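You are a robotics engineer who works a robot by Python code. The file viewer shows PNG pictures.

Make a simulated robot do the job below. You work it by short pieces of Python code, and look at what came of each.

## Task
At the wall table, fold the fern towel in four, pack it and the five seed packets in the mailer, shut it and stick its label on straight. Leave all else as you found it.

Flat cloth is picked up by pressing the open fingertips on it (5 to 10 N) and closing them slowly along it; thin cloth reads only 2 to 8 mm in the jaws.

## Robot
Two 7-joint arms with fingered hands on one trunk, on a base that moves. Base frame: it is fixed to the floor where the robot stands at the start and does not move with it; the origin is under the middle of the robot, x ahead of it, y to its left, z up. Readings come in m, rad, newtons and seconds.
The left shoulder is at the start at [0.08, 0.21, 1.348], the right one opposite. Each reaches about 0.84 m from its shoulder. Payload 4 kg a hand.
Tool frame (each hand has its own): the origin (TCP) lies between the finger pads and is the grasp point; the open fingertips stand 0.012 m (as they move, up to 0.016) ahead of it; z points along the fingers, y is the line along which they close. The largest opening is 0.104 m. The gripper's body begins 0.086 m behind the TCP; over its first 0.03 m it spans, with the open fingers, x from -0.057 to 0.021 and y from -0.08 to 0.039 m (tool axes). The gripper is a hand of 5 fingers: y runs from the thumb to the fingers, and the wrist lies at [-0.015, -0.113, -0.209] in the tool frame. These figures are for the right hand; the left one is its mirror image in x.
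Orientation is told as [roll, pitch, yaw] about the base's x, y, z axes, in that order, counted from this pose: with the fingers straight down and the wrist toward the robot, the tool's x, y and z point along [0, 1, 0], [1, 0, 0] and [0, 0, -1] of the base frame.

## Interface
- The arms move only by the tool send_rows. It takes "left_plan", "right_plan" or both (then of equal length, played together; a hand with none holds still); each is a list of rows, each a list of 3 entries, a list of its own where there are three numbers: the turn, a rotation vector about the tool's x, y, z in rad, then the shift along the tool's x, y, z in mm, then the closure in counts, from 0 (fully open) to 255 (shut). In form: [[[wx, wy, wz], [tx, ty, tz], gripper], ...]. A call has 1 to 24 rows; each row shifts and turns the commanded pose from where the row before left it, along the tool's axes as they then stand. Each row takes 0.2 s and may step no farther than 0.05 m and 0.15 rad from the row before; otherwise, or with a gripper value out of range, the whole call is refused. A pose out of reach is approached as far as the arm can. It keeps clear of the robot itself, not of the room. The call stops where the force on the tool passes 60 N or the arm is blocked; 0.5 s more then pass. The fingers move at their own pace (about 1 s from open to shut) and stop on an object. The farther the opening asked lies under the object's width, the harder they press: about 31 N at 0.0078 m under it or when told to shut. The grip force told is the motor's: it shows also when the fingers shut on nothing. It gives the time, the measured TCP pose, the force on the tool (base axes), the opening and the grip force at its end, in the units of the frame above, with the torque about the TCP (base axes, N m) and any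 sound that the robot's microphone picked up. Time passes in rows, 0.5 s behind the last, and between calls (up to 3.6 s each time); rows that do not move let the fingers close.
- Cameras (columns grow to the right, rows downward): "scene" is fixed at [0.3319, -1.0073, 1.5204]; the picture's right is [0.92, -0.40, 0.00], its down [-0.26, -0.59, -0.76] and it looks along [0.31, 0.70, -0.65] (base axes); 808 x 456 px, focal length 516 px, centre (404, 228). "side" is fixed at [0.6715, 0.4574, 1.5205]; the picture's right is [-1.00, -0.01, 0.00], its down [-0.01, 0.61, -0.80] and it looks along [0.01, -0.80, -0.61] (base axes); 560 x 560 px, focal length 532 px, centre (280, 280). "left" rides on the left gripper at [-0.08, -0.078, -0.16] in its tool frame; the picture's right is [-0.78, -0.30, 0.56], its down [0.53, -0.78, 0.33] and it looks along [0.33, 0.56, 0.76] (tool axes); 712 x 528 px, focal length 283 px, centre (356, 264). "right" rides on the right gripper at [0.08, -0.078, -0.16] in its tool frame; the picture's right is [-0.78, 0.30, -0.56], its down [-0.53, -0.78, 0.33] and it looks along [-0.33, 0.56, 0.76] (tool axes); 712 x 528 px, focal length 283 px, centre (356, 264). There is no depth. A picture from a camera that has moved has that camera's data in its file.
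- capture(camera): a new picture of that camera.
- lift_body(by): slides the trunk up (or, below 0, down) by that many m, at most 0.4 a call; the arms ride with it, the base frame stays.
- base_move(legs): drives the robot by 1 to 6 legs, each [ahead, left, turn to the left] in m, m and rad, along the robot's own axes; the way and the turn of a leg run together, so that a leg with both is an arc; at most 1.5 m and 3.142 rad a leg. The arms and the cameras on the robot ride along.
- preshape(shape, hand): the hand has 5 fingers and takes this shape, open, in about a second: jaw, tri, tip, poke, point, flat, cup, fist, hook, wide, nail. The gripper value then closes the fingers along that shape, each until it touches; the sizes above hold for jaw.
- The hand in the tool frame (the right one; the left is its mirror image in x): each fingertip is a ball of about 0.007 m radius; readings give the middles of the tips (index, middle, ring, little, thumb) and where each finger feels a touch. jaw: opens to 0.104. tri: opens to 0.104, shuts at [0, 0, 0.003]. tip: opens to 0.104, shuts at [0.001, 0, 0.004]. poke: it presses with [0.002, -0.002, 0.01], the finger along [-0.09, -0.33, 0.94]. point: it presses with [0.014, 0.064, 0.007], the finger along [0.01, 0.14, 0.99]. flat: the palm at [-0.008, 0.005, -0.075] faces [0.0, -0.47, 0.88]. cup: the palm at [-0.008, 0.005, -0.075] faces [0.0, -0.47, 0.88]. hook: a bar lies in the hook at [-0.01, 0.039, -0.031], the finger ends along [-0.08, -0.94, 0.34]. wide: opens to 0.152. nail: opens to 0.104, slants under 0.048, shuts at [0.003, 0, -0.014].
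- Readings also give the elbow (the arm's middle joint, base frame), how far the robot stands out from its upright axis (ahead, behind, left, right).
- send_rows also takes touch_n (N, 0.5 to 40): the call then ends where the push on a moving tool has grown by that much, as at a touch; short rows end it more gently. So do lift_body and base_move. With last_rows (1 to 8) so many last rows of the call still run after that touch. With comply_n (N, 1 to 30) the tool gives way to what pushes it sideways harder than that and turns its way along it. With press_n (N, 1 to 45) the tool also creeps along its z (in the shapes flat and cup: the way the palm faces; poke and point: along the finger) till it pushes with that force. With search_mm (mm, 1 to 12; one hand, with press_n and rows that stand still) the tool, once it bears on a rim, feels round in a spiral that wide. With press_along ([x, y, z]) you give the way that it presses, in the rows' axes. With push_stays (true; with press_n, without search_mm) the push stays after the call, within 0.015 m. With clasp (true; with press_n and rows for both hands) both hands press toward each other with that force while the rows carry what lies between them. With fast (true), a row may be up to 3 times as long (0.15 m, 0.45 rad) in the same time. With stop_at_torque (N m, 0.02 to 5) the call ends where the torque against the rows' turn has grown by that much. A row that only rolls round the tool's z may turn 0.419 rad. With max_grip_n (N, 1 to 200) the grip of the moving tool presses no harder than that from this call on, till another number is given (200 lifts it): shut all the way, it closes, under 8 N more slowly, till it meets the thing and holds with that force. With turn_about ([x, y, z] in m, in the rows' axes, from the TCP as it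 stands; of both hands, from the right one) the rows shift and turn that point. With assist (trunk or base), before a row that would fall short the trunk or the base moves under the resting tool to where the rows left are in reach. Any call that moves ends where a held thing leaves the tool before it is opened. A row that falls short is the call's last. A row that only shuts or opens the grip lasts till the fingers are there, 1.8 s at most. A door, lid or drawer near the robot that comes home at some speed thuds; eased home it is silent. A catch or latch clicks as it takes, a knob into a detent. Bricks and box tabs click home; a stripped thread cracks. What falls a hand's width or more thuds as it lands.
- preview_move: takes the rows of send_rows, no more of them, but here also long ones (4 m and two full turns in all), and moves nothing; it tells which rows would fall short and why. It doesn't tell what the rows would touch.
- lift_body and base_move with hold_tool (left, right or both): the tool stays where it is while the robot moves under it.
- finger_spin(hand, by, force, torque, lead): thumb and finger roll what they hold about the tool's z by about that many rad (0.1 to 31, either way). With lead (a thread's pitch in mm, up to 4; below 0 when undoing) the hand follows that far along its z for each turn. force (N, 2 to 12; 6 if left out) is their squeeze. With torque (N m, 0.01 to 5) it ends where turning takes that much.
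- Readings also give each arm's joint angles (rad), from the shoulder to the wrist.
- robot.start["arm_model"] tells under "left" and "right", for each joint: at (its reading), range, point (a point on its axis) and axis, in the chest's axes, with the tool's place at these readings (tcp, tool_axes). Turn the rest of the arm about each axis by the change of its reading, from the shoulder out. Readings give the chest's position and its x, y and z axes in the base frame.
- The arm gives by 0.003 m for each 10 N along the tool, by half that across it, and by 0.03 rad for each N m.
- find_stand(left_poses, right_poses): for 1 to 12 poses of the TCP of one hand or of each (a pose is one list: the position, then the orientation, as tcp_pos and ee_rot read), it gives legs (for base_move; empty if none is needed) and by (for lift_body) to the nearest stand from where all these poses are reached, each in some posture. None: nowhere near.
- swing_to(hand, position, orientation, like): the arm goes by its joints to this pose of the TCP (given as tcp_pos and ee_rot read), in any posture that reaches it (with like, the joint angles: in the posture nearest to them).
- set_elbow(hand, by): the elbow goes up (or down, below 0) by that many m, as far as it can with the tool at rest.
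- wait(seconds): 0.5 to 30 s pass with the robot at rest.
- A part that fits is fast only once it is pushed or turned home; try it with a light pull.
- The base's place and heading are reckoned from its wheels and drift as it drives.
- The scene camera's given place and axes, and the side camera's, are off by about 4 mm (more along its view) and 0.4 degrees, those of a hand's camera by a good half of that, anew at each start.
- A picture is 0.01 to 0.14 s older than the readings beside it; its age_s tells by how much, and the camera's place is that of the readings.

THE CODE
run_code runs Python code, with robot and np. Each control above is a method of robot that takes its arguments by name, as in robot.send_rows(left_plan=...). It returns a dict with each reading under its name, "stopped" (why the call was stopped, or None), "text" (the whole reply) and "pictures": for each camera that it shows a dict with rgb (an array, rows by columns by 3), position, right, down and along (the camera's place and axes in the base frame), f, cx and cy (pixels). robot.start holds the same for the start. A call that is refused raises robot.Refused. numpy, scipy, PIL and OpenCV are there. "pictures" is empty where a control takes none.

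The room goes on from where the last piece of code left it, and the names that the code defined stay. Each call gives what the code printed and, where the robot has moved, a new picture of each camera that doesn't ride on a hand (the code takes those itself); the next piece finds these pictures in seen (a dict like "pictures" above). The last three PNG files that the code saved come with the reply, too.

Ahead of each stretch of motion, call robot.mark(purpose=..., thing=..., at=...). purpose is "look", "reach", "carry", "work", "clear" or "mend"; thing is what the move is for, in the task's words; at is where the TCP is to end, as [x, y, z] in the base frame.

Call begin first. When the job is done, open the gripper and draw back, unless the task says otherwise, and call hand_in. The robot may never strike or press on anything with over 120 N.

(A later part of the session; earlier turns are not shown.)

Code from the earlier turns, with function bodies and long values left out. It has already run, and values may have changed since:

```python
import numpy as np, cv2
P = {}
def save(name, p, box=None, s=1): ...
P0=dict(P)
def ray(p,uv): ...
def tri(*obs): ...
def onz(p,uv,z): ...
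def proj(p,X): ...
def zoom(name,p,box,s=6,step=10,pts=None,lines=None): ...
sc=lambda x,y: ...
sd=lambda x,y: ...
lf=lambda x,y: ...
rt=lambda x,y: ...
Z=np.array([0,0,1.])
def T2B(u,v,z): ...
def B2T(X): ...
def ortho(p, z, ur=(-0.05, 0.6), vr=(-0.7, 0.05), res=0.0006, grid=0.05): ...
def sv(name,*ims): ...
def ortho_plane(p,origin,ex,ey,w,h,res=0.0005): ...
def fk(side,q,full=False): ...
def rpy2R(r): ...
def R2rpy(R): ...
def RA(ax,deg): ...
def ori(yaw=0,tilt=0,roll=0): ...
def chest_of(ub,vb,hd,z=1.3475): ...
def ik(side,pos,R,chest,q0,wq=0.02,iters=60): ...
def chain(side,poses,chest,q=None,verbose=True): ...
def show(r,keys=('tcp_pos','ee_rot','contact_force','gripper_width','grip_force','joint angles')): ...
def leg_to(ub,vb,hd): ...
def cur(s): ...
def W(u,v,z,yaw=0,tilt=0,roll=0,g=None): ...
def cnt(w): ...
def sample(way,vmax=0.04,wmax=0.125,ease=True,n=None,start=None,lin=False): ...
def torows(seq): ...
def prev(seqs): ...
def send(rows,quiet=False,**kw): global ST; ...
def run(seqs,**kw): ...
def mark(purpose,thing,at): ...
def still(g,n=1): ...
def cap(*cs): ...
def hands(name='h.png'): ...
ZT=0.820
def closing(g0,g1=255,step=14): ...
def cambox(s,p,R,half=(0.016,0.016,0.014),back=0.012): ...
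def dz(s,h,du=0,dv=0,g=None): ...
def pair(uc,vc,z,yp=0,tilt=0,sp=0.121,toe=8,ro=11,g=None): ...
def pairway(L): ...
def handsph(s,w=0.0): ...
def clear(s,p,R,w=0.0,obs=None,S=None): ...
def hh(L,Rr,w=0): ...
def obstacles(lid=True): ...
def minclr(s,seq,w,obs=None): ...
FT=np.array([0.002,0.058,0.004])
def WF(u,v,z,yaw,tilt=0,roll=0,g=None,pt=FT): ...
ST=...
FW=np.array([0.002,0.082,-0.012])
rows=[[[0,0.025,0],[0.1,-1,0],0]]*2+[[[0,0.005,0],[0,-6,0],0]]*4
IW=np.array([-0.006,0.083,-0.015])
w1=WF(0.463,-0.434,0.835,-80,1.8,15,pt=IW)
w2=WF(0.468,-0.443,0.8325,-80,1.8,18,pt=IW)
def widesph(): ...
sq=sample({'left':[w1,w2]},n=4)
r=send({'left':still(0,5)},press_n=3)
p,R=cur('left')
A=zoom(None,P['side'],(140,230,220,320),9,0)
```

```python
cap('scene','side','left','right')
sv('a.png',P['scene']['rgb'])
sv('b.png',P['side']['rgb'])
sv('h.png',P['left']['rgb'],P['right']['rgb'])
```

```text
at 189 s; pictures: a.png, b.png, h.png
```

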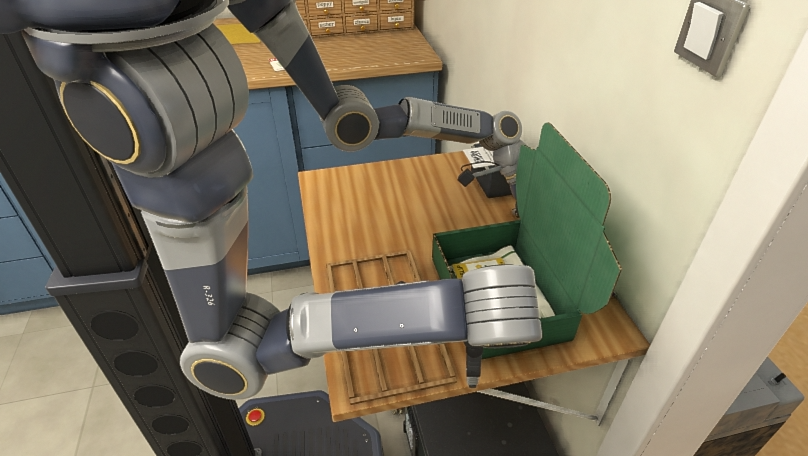

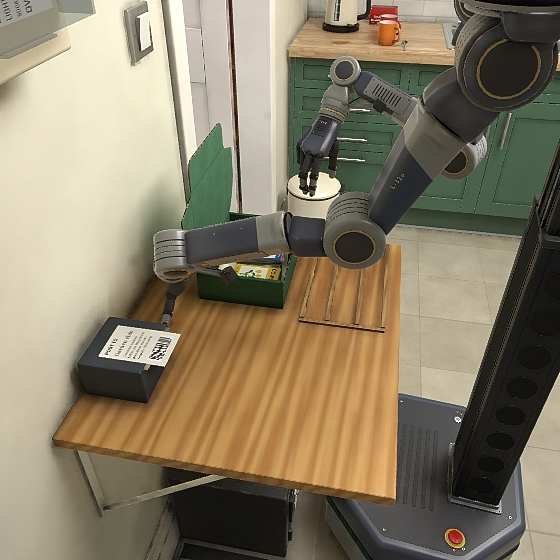

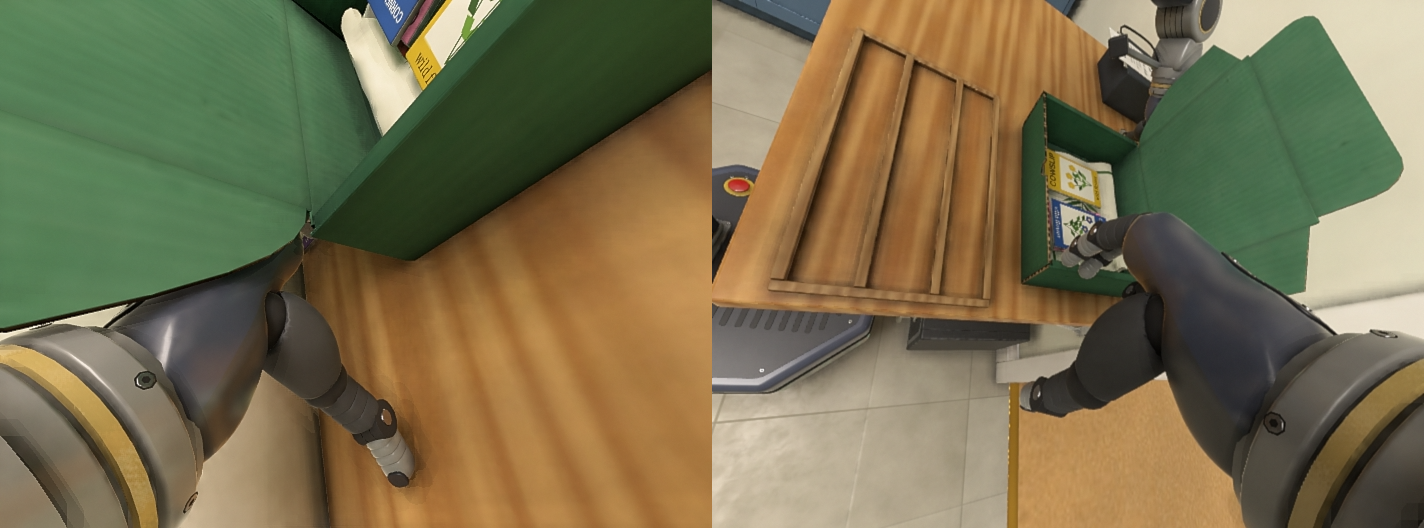

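```python
p,R=cur('left')
ip=B2T(p+R@IW); print(ip, B2T(p+R@np.array([0,-0.0835,-0.0152])))
SW=widesph()
def showclr(p,R):
    c=clear('left',p,R,S=SW); return {k:v for k,v in c.items() if v[0]<0.02}
for (u,v,yaw,tilt,roll) in [(0.4665,-0.4434,-80,1.8,18),(0.4665,-0.42,-80,1.8,18),(0.4665,-0.40,-77,1.8,18),(0.4665,-0.38,-68,1.8,18),(0.4665,-0.36,-58,1.8,18),(0.4665,-0.34,-48,1.8,18),(0.4665,-0.32,-40,1.8,18),(0.46,-0.30,-30,1.8,18),(0.45,-0.28,-22,1.8,18),(0.43,-0.27,-20,1.8,18),(0.39,-0.265,-20,1.8,18)]:
    w=WF(u,v,0.8304,yaw,tilt,roll,pt=IW)
    print(u,v,yaw,showclr(w[0],w[1]),'thumb',np.round(B2T(w[0]+w[1]@np.array([0,-0.0835,-0.0152])),3))
```

```text
[ 0.4665 -0.4434  0.8304] [ 0.4435 -0.2784  0.8284]
0.4665 -0.4434 -80 {'back': (0.008, 29), 'lwall': (0.008, 29), 'wall': (0.007, 15), 'lid': (0.011, 29), 'dust0': (0.004, 30), 'dust1': (-0.001, 30), 'dust2': (-0.002, 31), 'dust3': (-0.01, 31)} thumb [ 0.443 -0.278  0.827]
0.4665 -0.42 -80 {'back': (0.018, 4), 'lwall': (0.018, 4), 'wall': (0.007, 15), 'dust0': (0.012, 29), 'dust1': (0.009, 29), 'dust2': (0.009, 30), 'dust3': (0.006, 31)} thumb [ 0.443 -0.255  0.827]
0.4665 -0.4 -77 {'wall': (0.008, 15), 'dust1': (0.016, 29), 'dust2': (0.018, 29), 'dust3': (0.019, 31)} thumb [ 0.435 -0.237  0.827]
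0.4665 -0.38 -68 {'printer': (0.009, 20), 'wall': (0.01, 15)} thumb [ 0.409 -0.224  0.827]
0.4665 -0.36 -58 {'printer': (0.016, 20), 'wall': (0.013, 15)} thumb [ 0.383 -0.216  0.827]
0.4665 -0.34 -48 {'wall': (0.018, 15)} thumb [ 0.359 -0.213  0.827]
0.4665 -0.32 -40 {} thumb [ 0.343 -0.209  0.827]
0.46 -0.3 -30 {'printer': (0.019, 25)} thumb [ 0.319 -0.212  0.827]
0.45 -0.28 -22 {'printer': (0.009, 19)} thumb [ 0.298 -0.212  0.827]
0.43 -0.27 -20 {'printer': (0.007, 18), 'label': (0.016, 19)} thumb [ 0.275 -0.208  0.827]
0.39 -0.265 -20 {'printer': (0.01, 15)} thumb [ 0.235 -0.203  0.827]
at 189 s; pictures: none, as the robot has not moved
```

```python
w=WF(0.4665,-0.40,0.8304,-76,1.8,18,0,pt=IW)
sq=sample({'left':[w]},vmax=0.008,ease=True)
prev(sq)
mark('carry','foxglove seed packet',w[0])
zloc=cur('left')[1].T@(-Z)
r=run(sq,press_n=3,press_along=[float(x) for x in zloc])
print(r['text'])
cap('side','left','right','scene')
Bz=zoom(None,P['side'],(140,230,220,320),9)
sv('a.png',A,Bz)
sv('h.png',P['left']['rgb'],P['right']['rgb'])
```

```text
preview 8 rows: every row is in reach
t 190.9 stopped None
left T [ 0.4578 -0.3163  0.8133] rot [0.319, -0.021, -1.511] F [0.2, -1.4, 3.8] w 0.152 g 0.0 q [0.136, 0.55, 0.12, 0.73, 0.691, -1.025, -1.89]
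right T [ 0.2007 -0.6776  0.9517] rot [-0.002, 0.005, 0.953] F [0.6, 0.5, 0.3] w 0.0835 g 0.1 q [0.569, 0.059, -0.26, 1.836, 0.675, -1.799, -1.342]
t: 190.9
left_tcp_pos: [0.9087, -0.3471, 0.8133]
left_ee_rot: [0.319, -0.021, -1.511]
left_contact_force: [0.2, -1.4, 3.8]
left_torque: [0.23, 0.03, 0.02]
left_gripper_width: 0.152
left_grip_force: 0.0
left_shape: wide
left_fingertips: [[-0.0061, 0.0833, -0.0145], [0.011, 0.0827, -0.0129], [0.0277, 0.0831, -0.0174], [0.0463, 0.0774, -0.0366], [0.0011, -0.0849, -0.0163]]
left_touch: [-, -, -, -, [-0.0011, -0.0843, -0.0105]]
left_joint angles: [0.136, 0.55, 0.12, 0.73, 0.691, -1.025, -1.89]
left_elbow: [0.5553, -0.2205, 1.0826]
right_tcp_pos: [0.5906, -0.6561, 0.9517]
right_ee_rot: [-0.002, 0.005, 0.953]
right_contact_force: [0.6, 0.5, 0.3]
right_torque: [0.01, 0.01, 0.01]
right_gripper_width: 0.0835
right_grip_force: 0.1
right_shape: tri
right_fingertips: [[0.0095, 0.0495, 0.0038], [-0.009, 0.0491, 0.004], [-0.0248, -0.0075, -0.0542], [-0.0362, -0.0086, -0.0625], [-0.0005, -0.0499, 0.003]]
right_joint angles: [0.569, 0.059, -0.26, 1.836, 0.675, -1.799, -1.342]
right_elbow: [0.3034, -0.6068, 1.0512]
left joints allow a turn about the tool's z of: [0.698, -1.047]
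trunk travel left (down, up): [-0.724, 0.116]
robot x, y, heading: [0.2842, -0.3759, -0.272]
stands out: [0.656, 0.27, 0.351, 0.351]
chest position: [0.2867, -0.3803, 1.3487]
chest axes: [[0.9643, -0.2647, -0.0019], [0.2647, 0.9643, 0.0003], [0.0018, -0.0008, 1.0]]
at 191 s; pictures: scene, side, a.png, h.png
```

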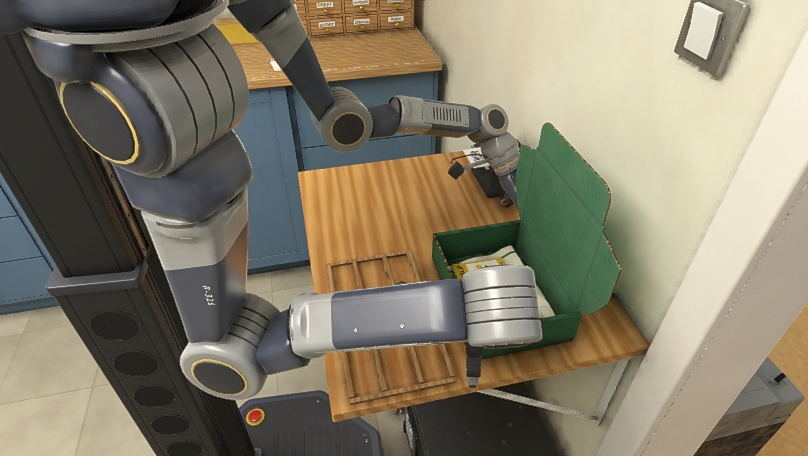

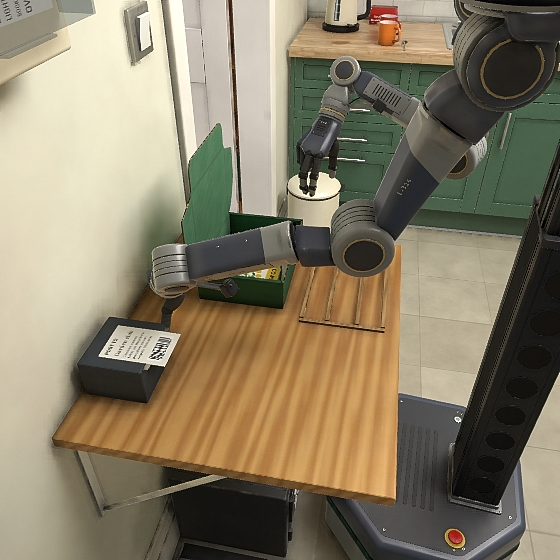

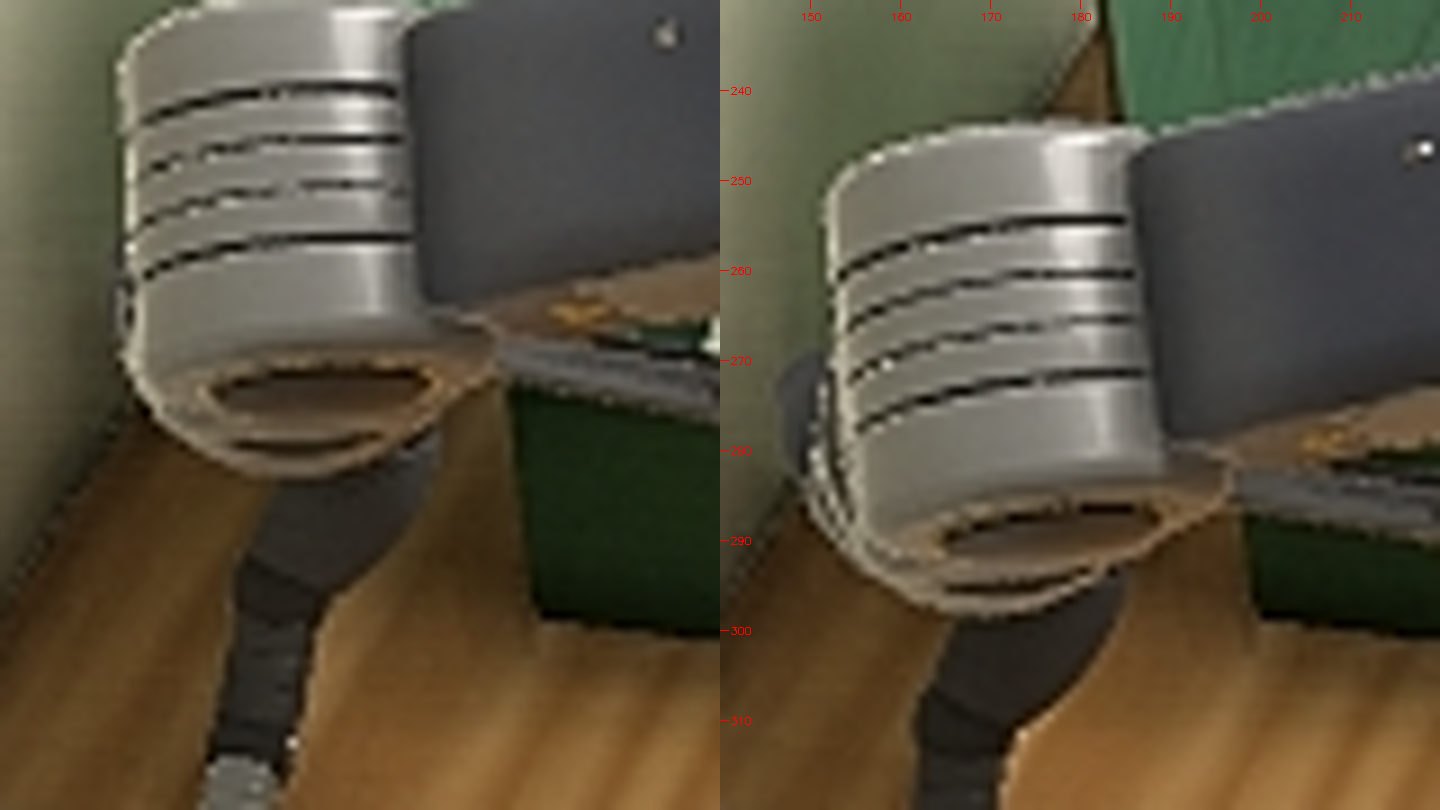

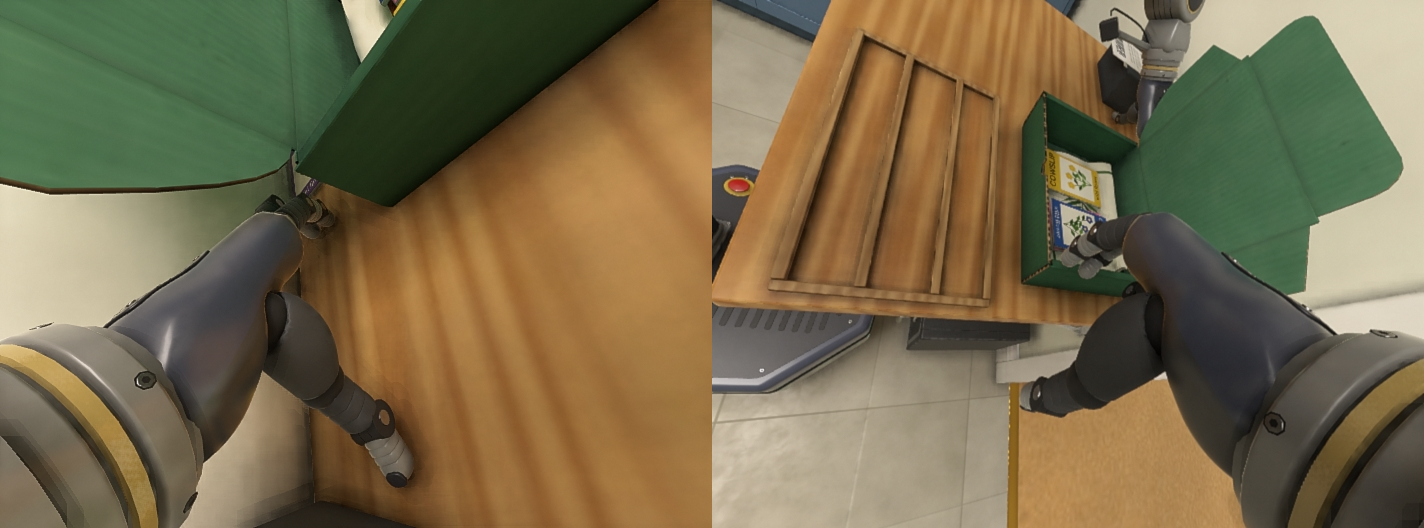

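```python
FX=[T2B(0.440,-0.433,0.824),T2B(0.508,-0.42,0.824),T2B(0.525,-0.518,0.824),T2B(0.459,-0.531,0.824)]
a=zoom(None,P['left'],(260,140,360,250),8)
b=zoom(None,P['left'],(260,140,360,250),8,lines=[FX+FX[:1]])
sv('a.png',a,b)
c=zoom(None,P['side'],(140,190,220,300),8,lines=[FX+FX[:1]])
d=zoom(None,P['side'],(140,190,220,300),8)
sv('b.png',d,c)
```

```text
at 191 s; pictures: a.png, b.png
```

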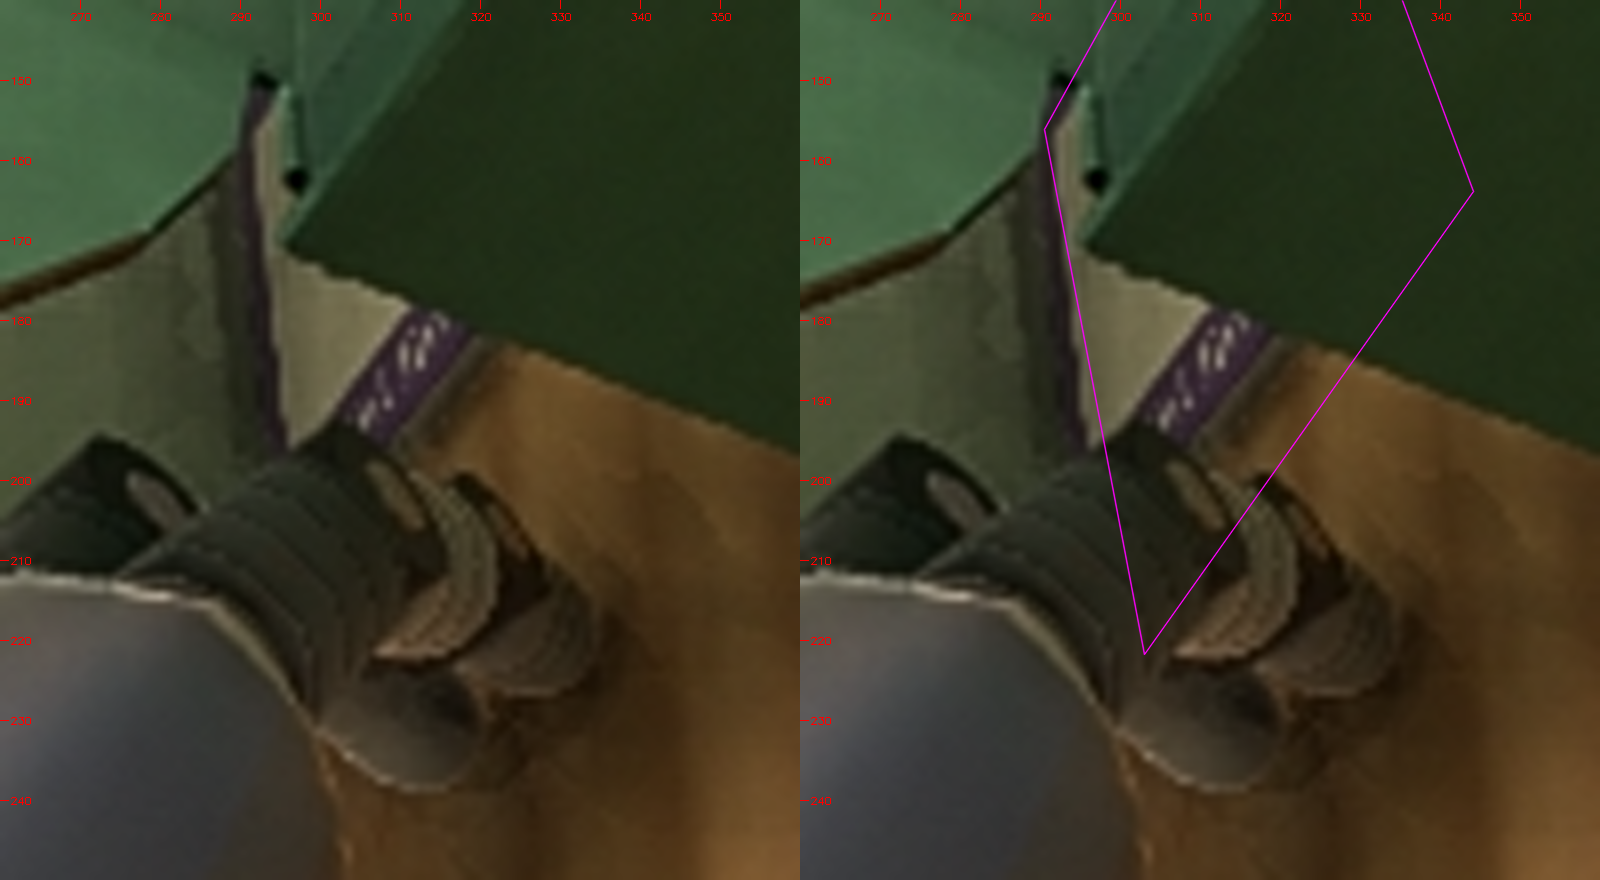

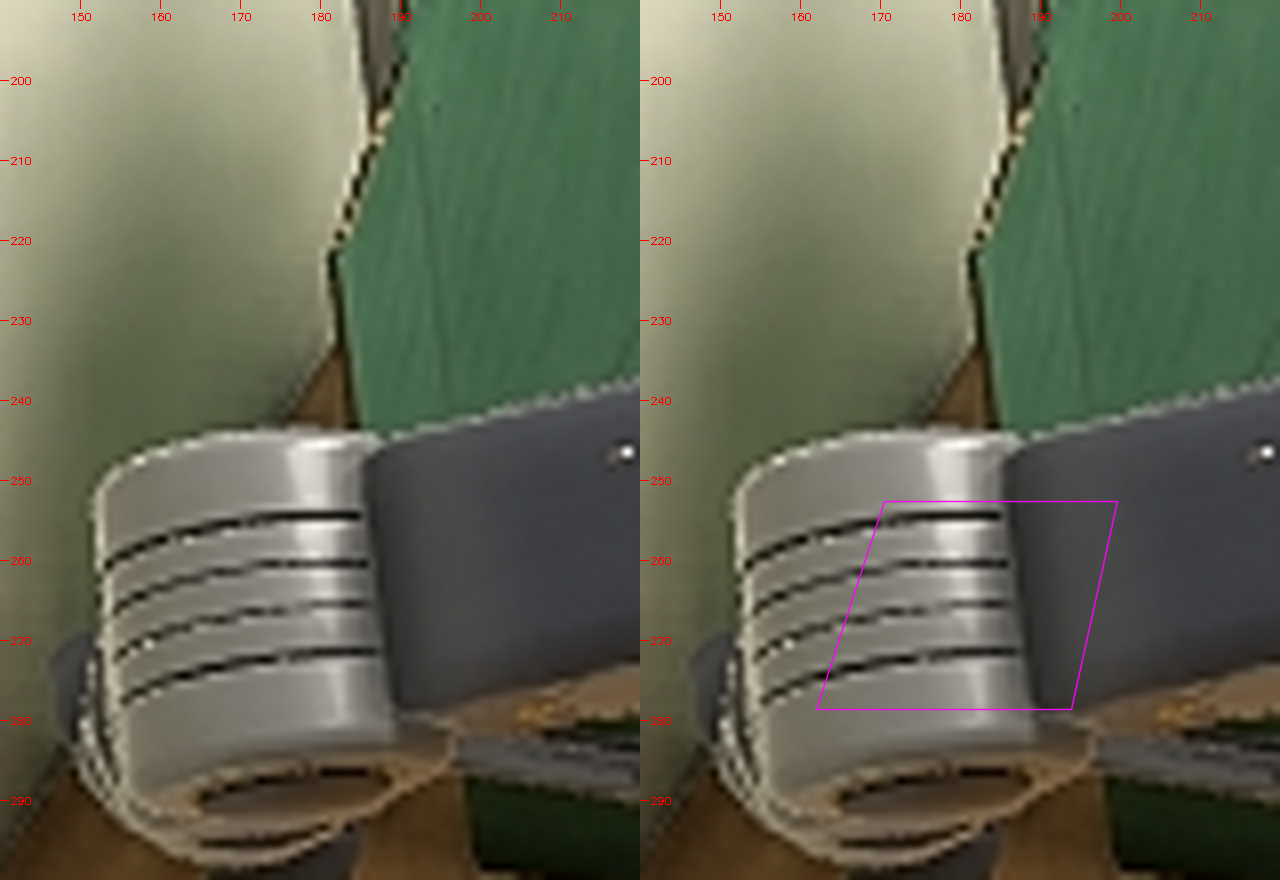

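```python
pl=P['left']
for nm,uv in [('left edge top a',(318.5,180)),('left edge top b',(308.5,194)),('left edge bottom',(323,183.5)),('left edge bottom',(313,196)),('far edge a',(290.3,157)),('far edge b',(294,194)),('right edge',(293,151)),('box corner bottom',(393,207))]:
    print(nm,[np.round(B2T(onz(pl,uv,z)),4) for z in (0.820,0.824)])
print(B2T(pl['position']))
sv('a.png',zoom(None,pl,(200,80,480,300),4))
print(B2T(cur('left')[0]+cur('left')[1]@IW))
```

```text
left edge top a [array([ 0.4822, -0.4517,  0.82  ]), array([ 0.4766, -0.4455,  0.824 ])]
left edge top b [array([ 0.5011, -0.449 ,  0.82  ]), array([ 0.4948, -0.4429,  0.824 ])]
left edge bottom [array([ 0.4759, -0.4426,  0.82  ]), array([ 0.4705, -0.4367,  0.824 ])]
left edge bottom [array([ 0.4937, -0.4413,  0.82  ]), array([ 0.4877, -0.4354,  0.824 ])]
far edge a [array([ 0.533 , -0.5261,  0.82  ]), array([ 0.5257, -0.5174,  0.824 ])]
far edge b [array([ 0.5292, -0.4694,  0.82  ]), array([ 0.522 , -0.4626,  0.824 ])]
right edge [array([ 0.526 , -0.5291,  0.82  ]), array([ 0.5189, -0.5203,  0.824 ])]
box corner bottom [array([ 0.4063, -0.3701,  0.82  ]), array([ 0.4033, -0.3666,  0.824 ])]
[ 0.3161 -0.2676  0.9387]
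[ 0.4675 -0.3991  0.8274]
at 191 s; pictures: a.png
```

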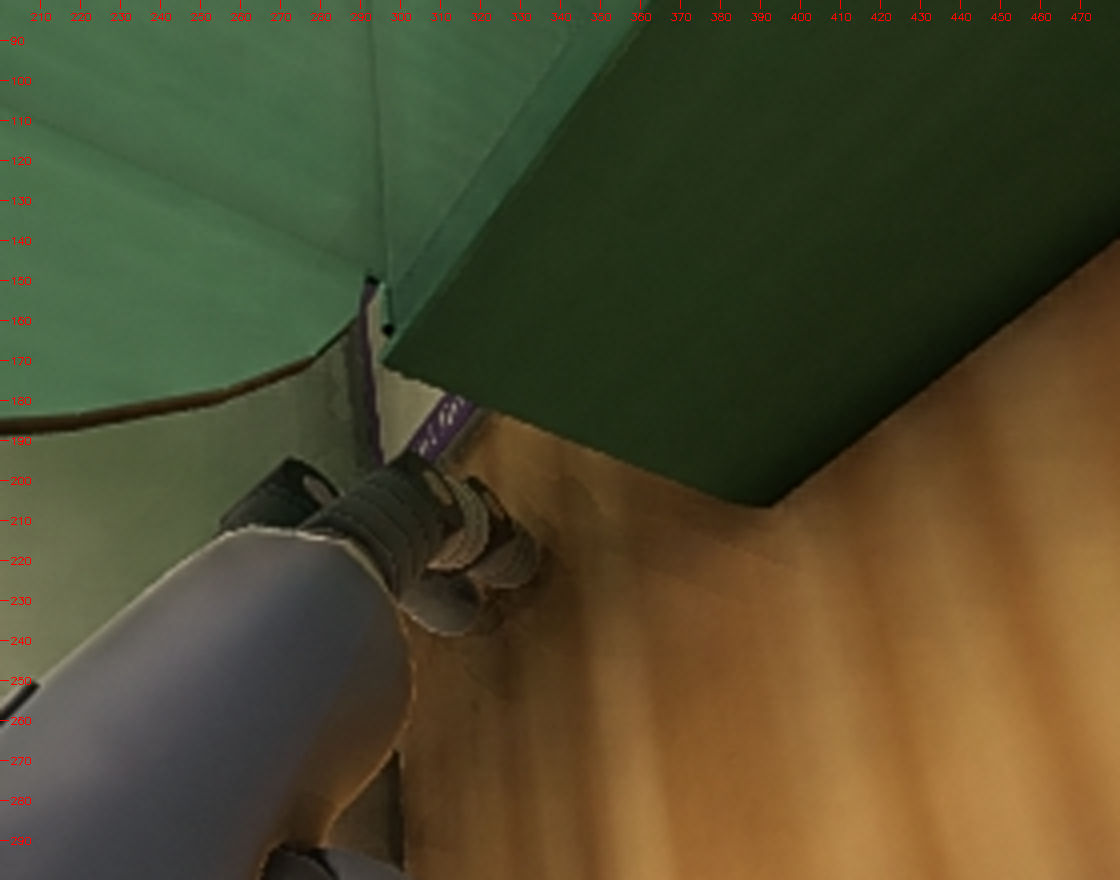

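```python
a=zoom(None,P0['side'],(150,220,230,310),9,lines=[FX+FX[:1]])
b=zoom(None,P0['side'],(150,220,230,310),9)
sv('a.png',b,a)
c=zoom(None,P['scene'],(480,180,660,380),5,lines=[FX+FX[:1]])
sv('b.png',c)
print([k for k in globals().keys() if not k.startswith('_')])
```

```text
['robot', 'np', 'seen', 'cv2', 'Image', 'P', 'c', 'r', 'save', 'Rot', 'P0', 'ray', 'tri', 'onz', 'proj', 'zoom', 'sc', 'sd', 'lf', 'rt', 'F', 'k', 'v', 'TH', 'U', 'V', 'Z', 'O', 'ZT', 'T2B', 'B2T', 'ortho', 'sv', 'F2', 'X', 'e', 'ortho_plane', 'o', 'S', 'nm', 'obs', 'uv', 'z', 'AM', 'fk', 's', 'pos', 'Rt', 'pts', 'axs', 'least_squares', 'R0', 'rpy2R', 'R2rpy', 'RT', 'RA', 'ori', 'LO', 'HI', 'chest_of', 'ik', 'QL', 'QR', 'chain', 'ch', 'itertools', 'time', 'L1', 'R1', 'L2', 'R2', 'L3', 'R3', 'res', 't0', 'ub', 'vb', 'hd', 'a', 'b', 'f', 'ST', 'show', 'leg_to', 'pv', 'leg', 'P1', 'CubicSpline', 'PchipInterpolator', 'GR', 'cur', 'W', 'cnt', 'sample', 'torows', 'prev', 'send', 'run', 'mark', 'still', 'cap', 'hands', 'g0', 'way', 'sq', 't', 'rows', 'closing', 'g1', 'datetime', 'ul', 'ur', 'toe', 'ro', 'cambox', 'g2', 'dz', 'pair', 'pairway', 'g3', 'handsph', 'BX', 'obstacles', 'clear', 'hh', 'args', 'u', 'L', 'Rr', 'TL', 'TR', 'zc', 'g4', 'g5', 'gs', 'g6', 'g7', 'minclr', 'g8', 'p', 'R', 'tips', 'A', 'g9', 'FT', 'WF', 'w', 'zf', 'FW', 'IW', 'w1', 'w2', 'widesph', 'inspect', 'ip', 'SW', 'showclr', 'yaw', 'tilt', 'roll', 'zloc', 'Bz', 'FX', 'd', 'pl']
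at 191 s; pictures: a.png, b.png
```

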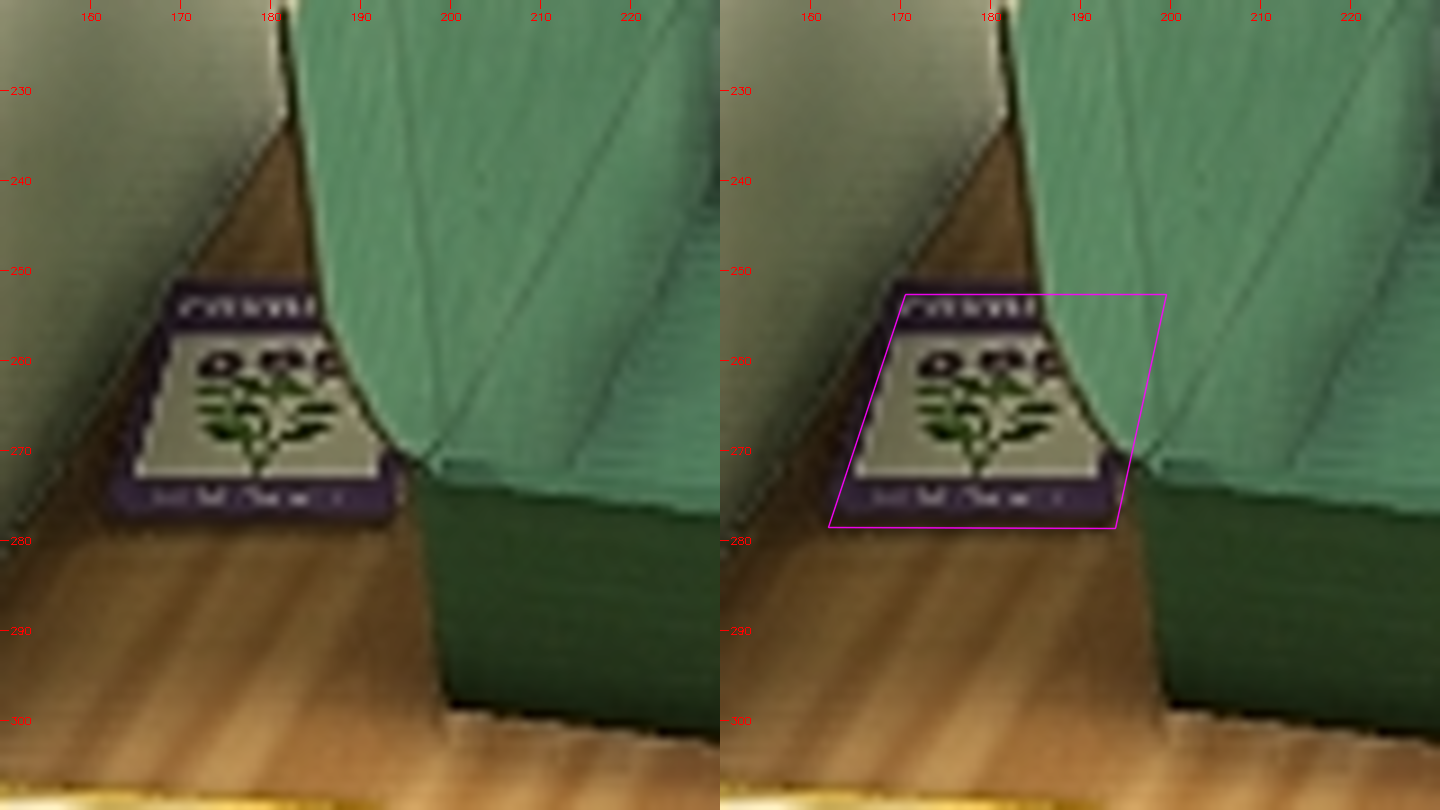

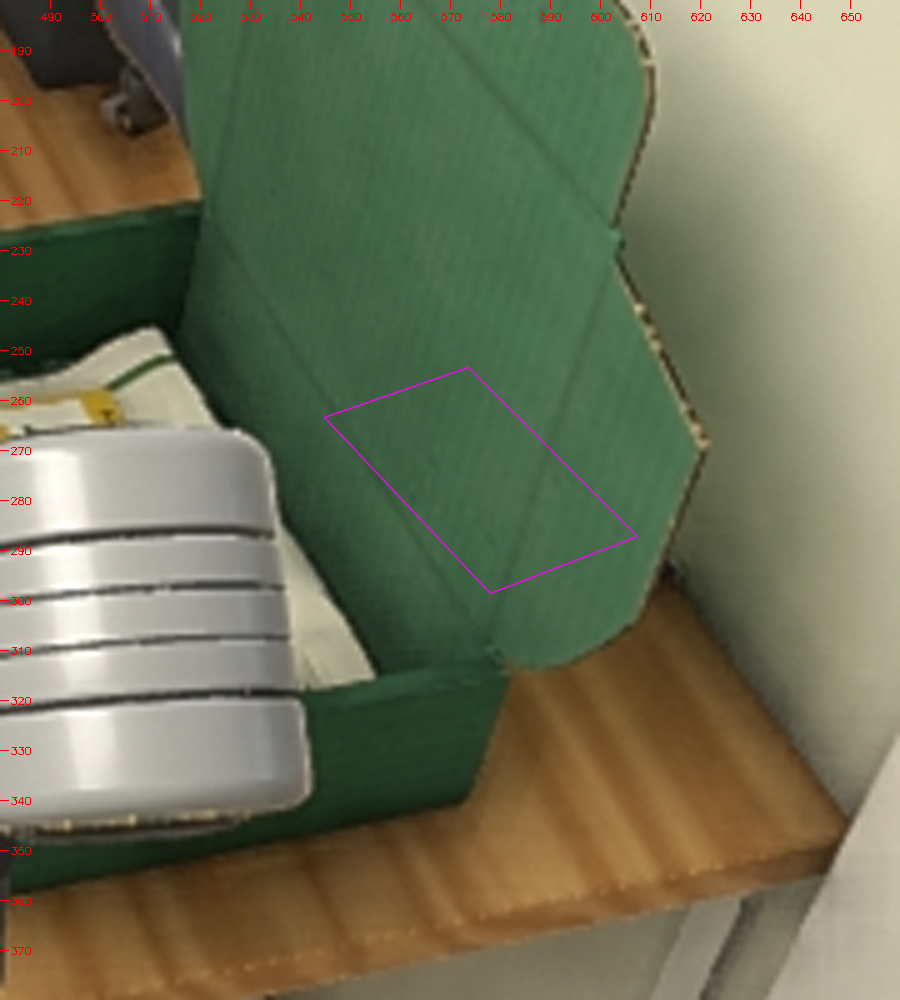

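```python
print(FT,FW)
w=W(0.440,-0.305,0.838,-76,0,6,0)
print(showclr(w[0],w[1]))
sq=sample({'left':[W(0.452,-0.314,0.826,-76,1.5,15,0),w]},vmax=0.02)
t=prev(sq)
mark('mend','foxglove seed packet',w[0])
r=run(sq)
r=robot.preshape(shape='flat',hand='left'); ST={**ST,**r}
print(r['text'])
cap('side','left','right','scene')
sv('h.png',P['left']['rgb'],P['right']['rgb'])
```

```text
[0.002 0.058 0.004] [ 0.002  0.082 -0.012]
{'printer': (0.01, 20), 'wall': (0.016, 15), 'dust1': (0.015, 4), 'dust2': (0.016, 4), 'dust3': (0.012, 29)}
preview 4 rows: every row is in reach
t 192.0 stopped None
left T [ 0.4397 -0.3046  0.8362] rot [0.104, -0.001, -1.508] F [-0.3, -0.4, -0.3] w 0.152 g 0.0 q [0.183, 0.642, 0.098, 0.7, 0.616, -1.255, -1.712]
right T [ 0.2012 -0.6772  0.9517] rot [-0.001, 0.008, 0.954] F [0.3, -0.1, 0.1] w 0.0835 g 0.0 q [0.569, 0.059, -0.26, 1.836, 0.675, -1.799, -1.342]
t: 192.9
left_tcp_pos: [0.8929, -0.3325, 0.8363]
left_ee_rot: [0.105, -0.002, -1.506]
left_contact_force: [0.5, -0.3, 0.4]
left_torque: [0.0, 0.0, -0.01]
left_gripper_width: 0.0
left_grip_force: 0.1
left_shape: flat
left_fingertips: [[-0.0123, 0.0962, -0.0234], [0.011, 0.105, -0.019], [0.0326, 0.0974, -0.0242], [0.0548, 0.0754, -0.0351], [-0.0554, 0.0494, -0.0477]]
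left_touch: [-, -, -, -, [-0.0569, 0.0576, -0.0471]]
left_joint angles: [0.182, 0.642, 0.098, 0.702, 0.616, -1.253, -1.712]
left_elbow: [0.5797, -0.211, 1.0954]
right_tcp_pos: [0.5908, -0.6558, 0.9518]
right_ee_rot: [-0.001, 0.008, 0.954]
right_contact_force: [-0.8, -0.4, 0.8]
right_torque: [-0.01, 0.0, -0.01]
right_gripper_width: 0.0835
right_grip_force: 0.0
right_shape: tri
right_fingertips: [[0.0095, 0.0495, 0.0038], [-0.009, 0.0491, 0.004], [-0.0248, -0.0075, -0.0542], [-0.0362, -0.0086, -0.0625], [-0.0005, -0.0499, 0.003]]
right_joint angles: [0.569, 0.059, -0.26, 1.836, 0.675, -1.799, -1.342]
right_elbow: [0.3034, -0.6068, 1.0512]
trunk travel left (down, up): [-0.724, 0.116]
robot x, y, heading: [0.2842, -0.3759, -0.27]
stands out: [0.656, 0.27, 0.371, 0.351]
chest position: [0.2873, -0.3791, 1.349]
chest axes: [[0.9643, -0.2647, -0.0023], [0.2647, 0.9643, -0.0001], [0.0022, -0.0005, 1.0]]
at 193 s; pictures: scene, side, h.png
```

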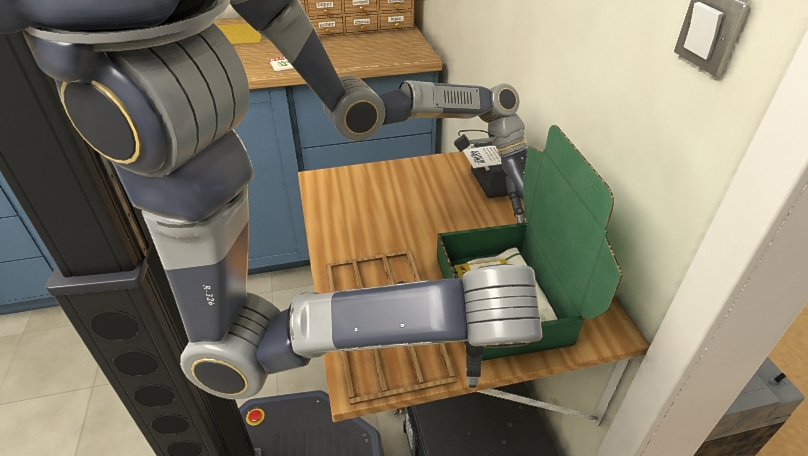

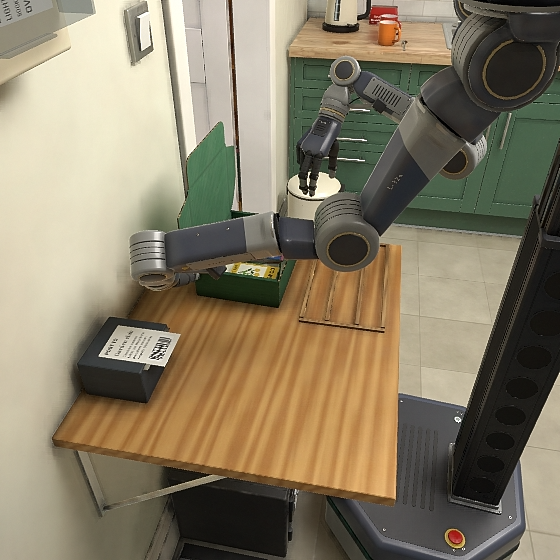

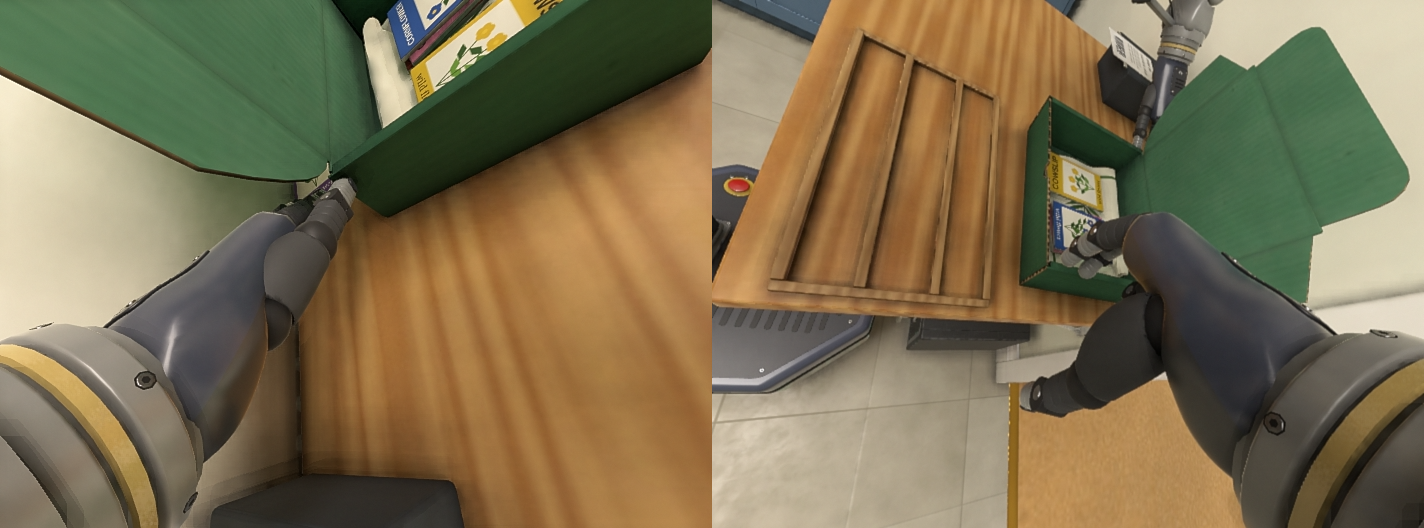

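```python
def boxlines(uc,vc,ang,du=0.175,dv=0.243,zr=0.89):
    A_=RA([0,0,1],ang); c=np.array([uc,vc,0])
    def Q(a,b,z): return T2B(*(c+A_@np.array([a,b,0])+[0,0,z]))
    cs=[(-du/2,dv/2),(du/2,dv/2),(du/2,-dv/2),(-du/2,-dv/2)]
    top=[Q(a,b,zr) for a,b in cs]; bot=[Q(a,b,ZT) for a,b in cs]
    return [top+top[:1],bot+bot[:1]]+[[a,b] for a,b in zip(top,bot)]
L0=boxlines(0.3175,-0.4895,0)
sv('a.png',zoom(None,P['right'],(290,80,470,320),5,lines=L0),zoom(None,P['right'],(290,80,470,320),5))
sv('b.png',zoom(None,P['scene'],(420,200,600,370),5,lines=L0),zoom(None,P['scene'],(420,200,600,370),5))
sv('c.png',zoom(None,P['side'],(180,200,310,320),7,lines=L0),zoom(None,P['side'],(180,200,310,320),7))
```

```text
at 193 s; pictures: a.png, b.png, c.png
```

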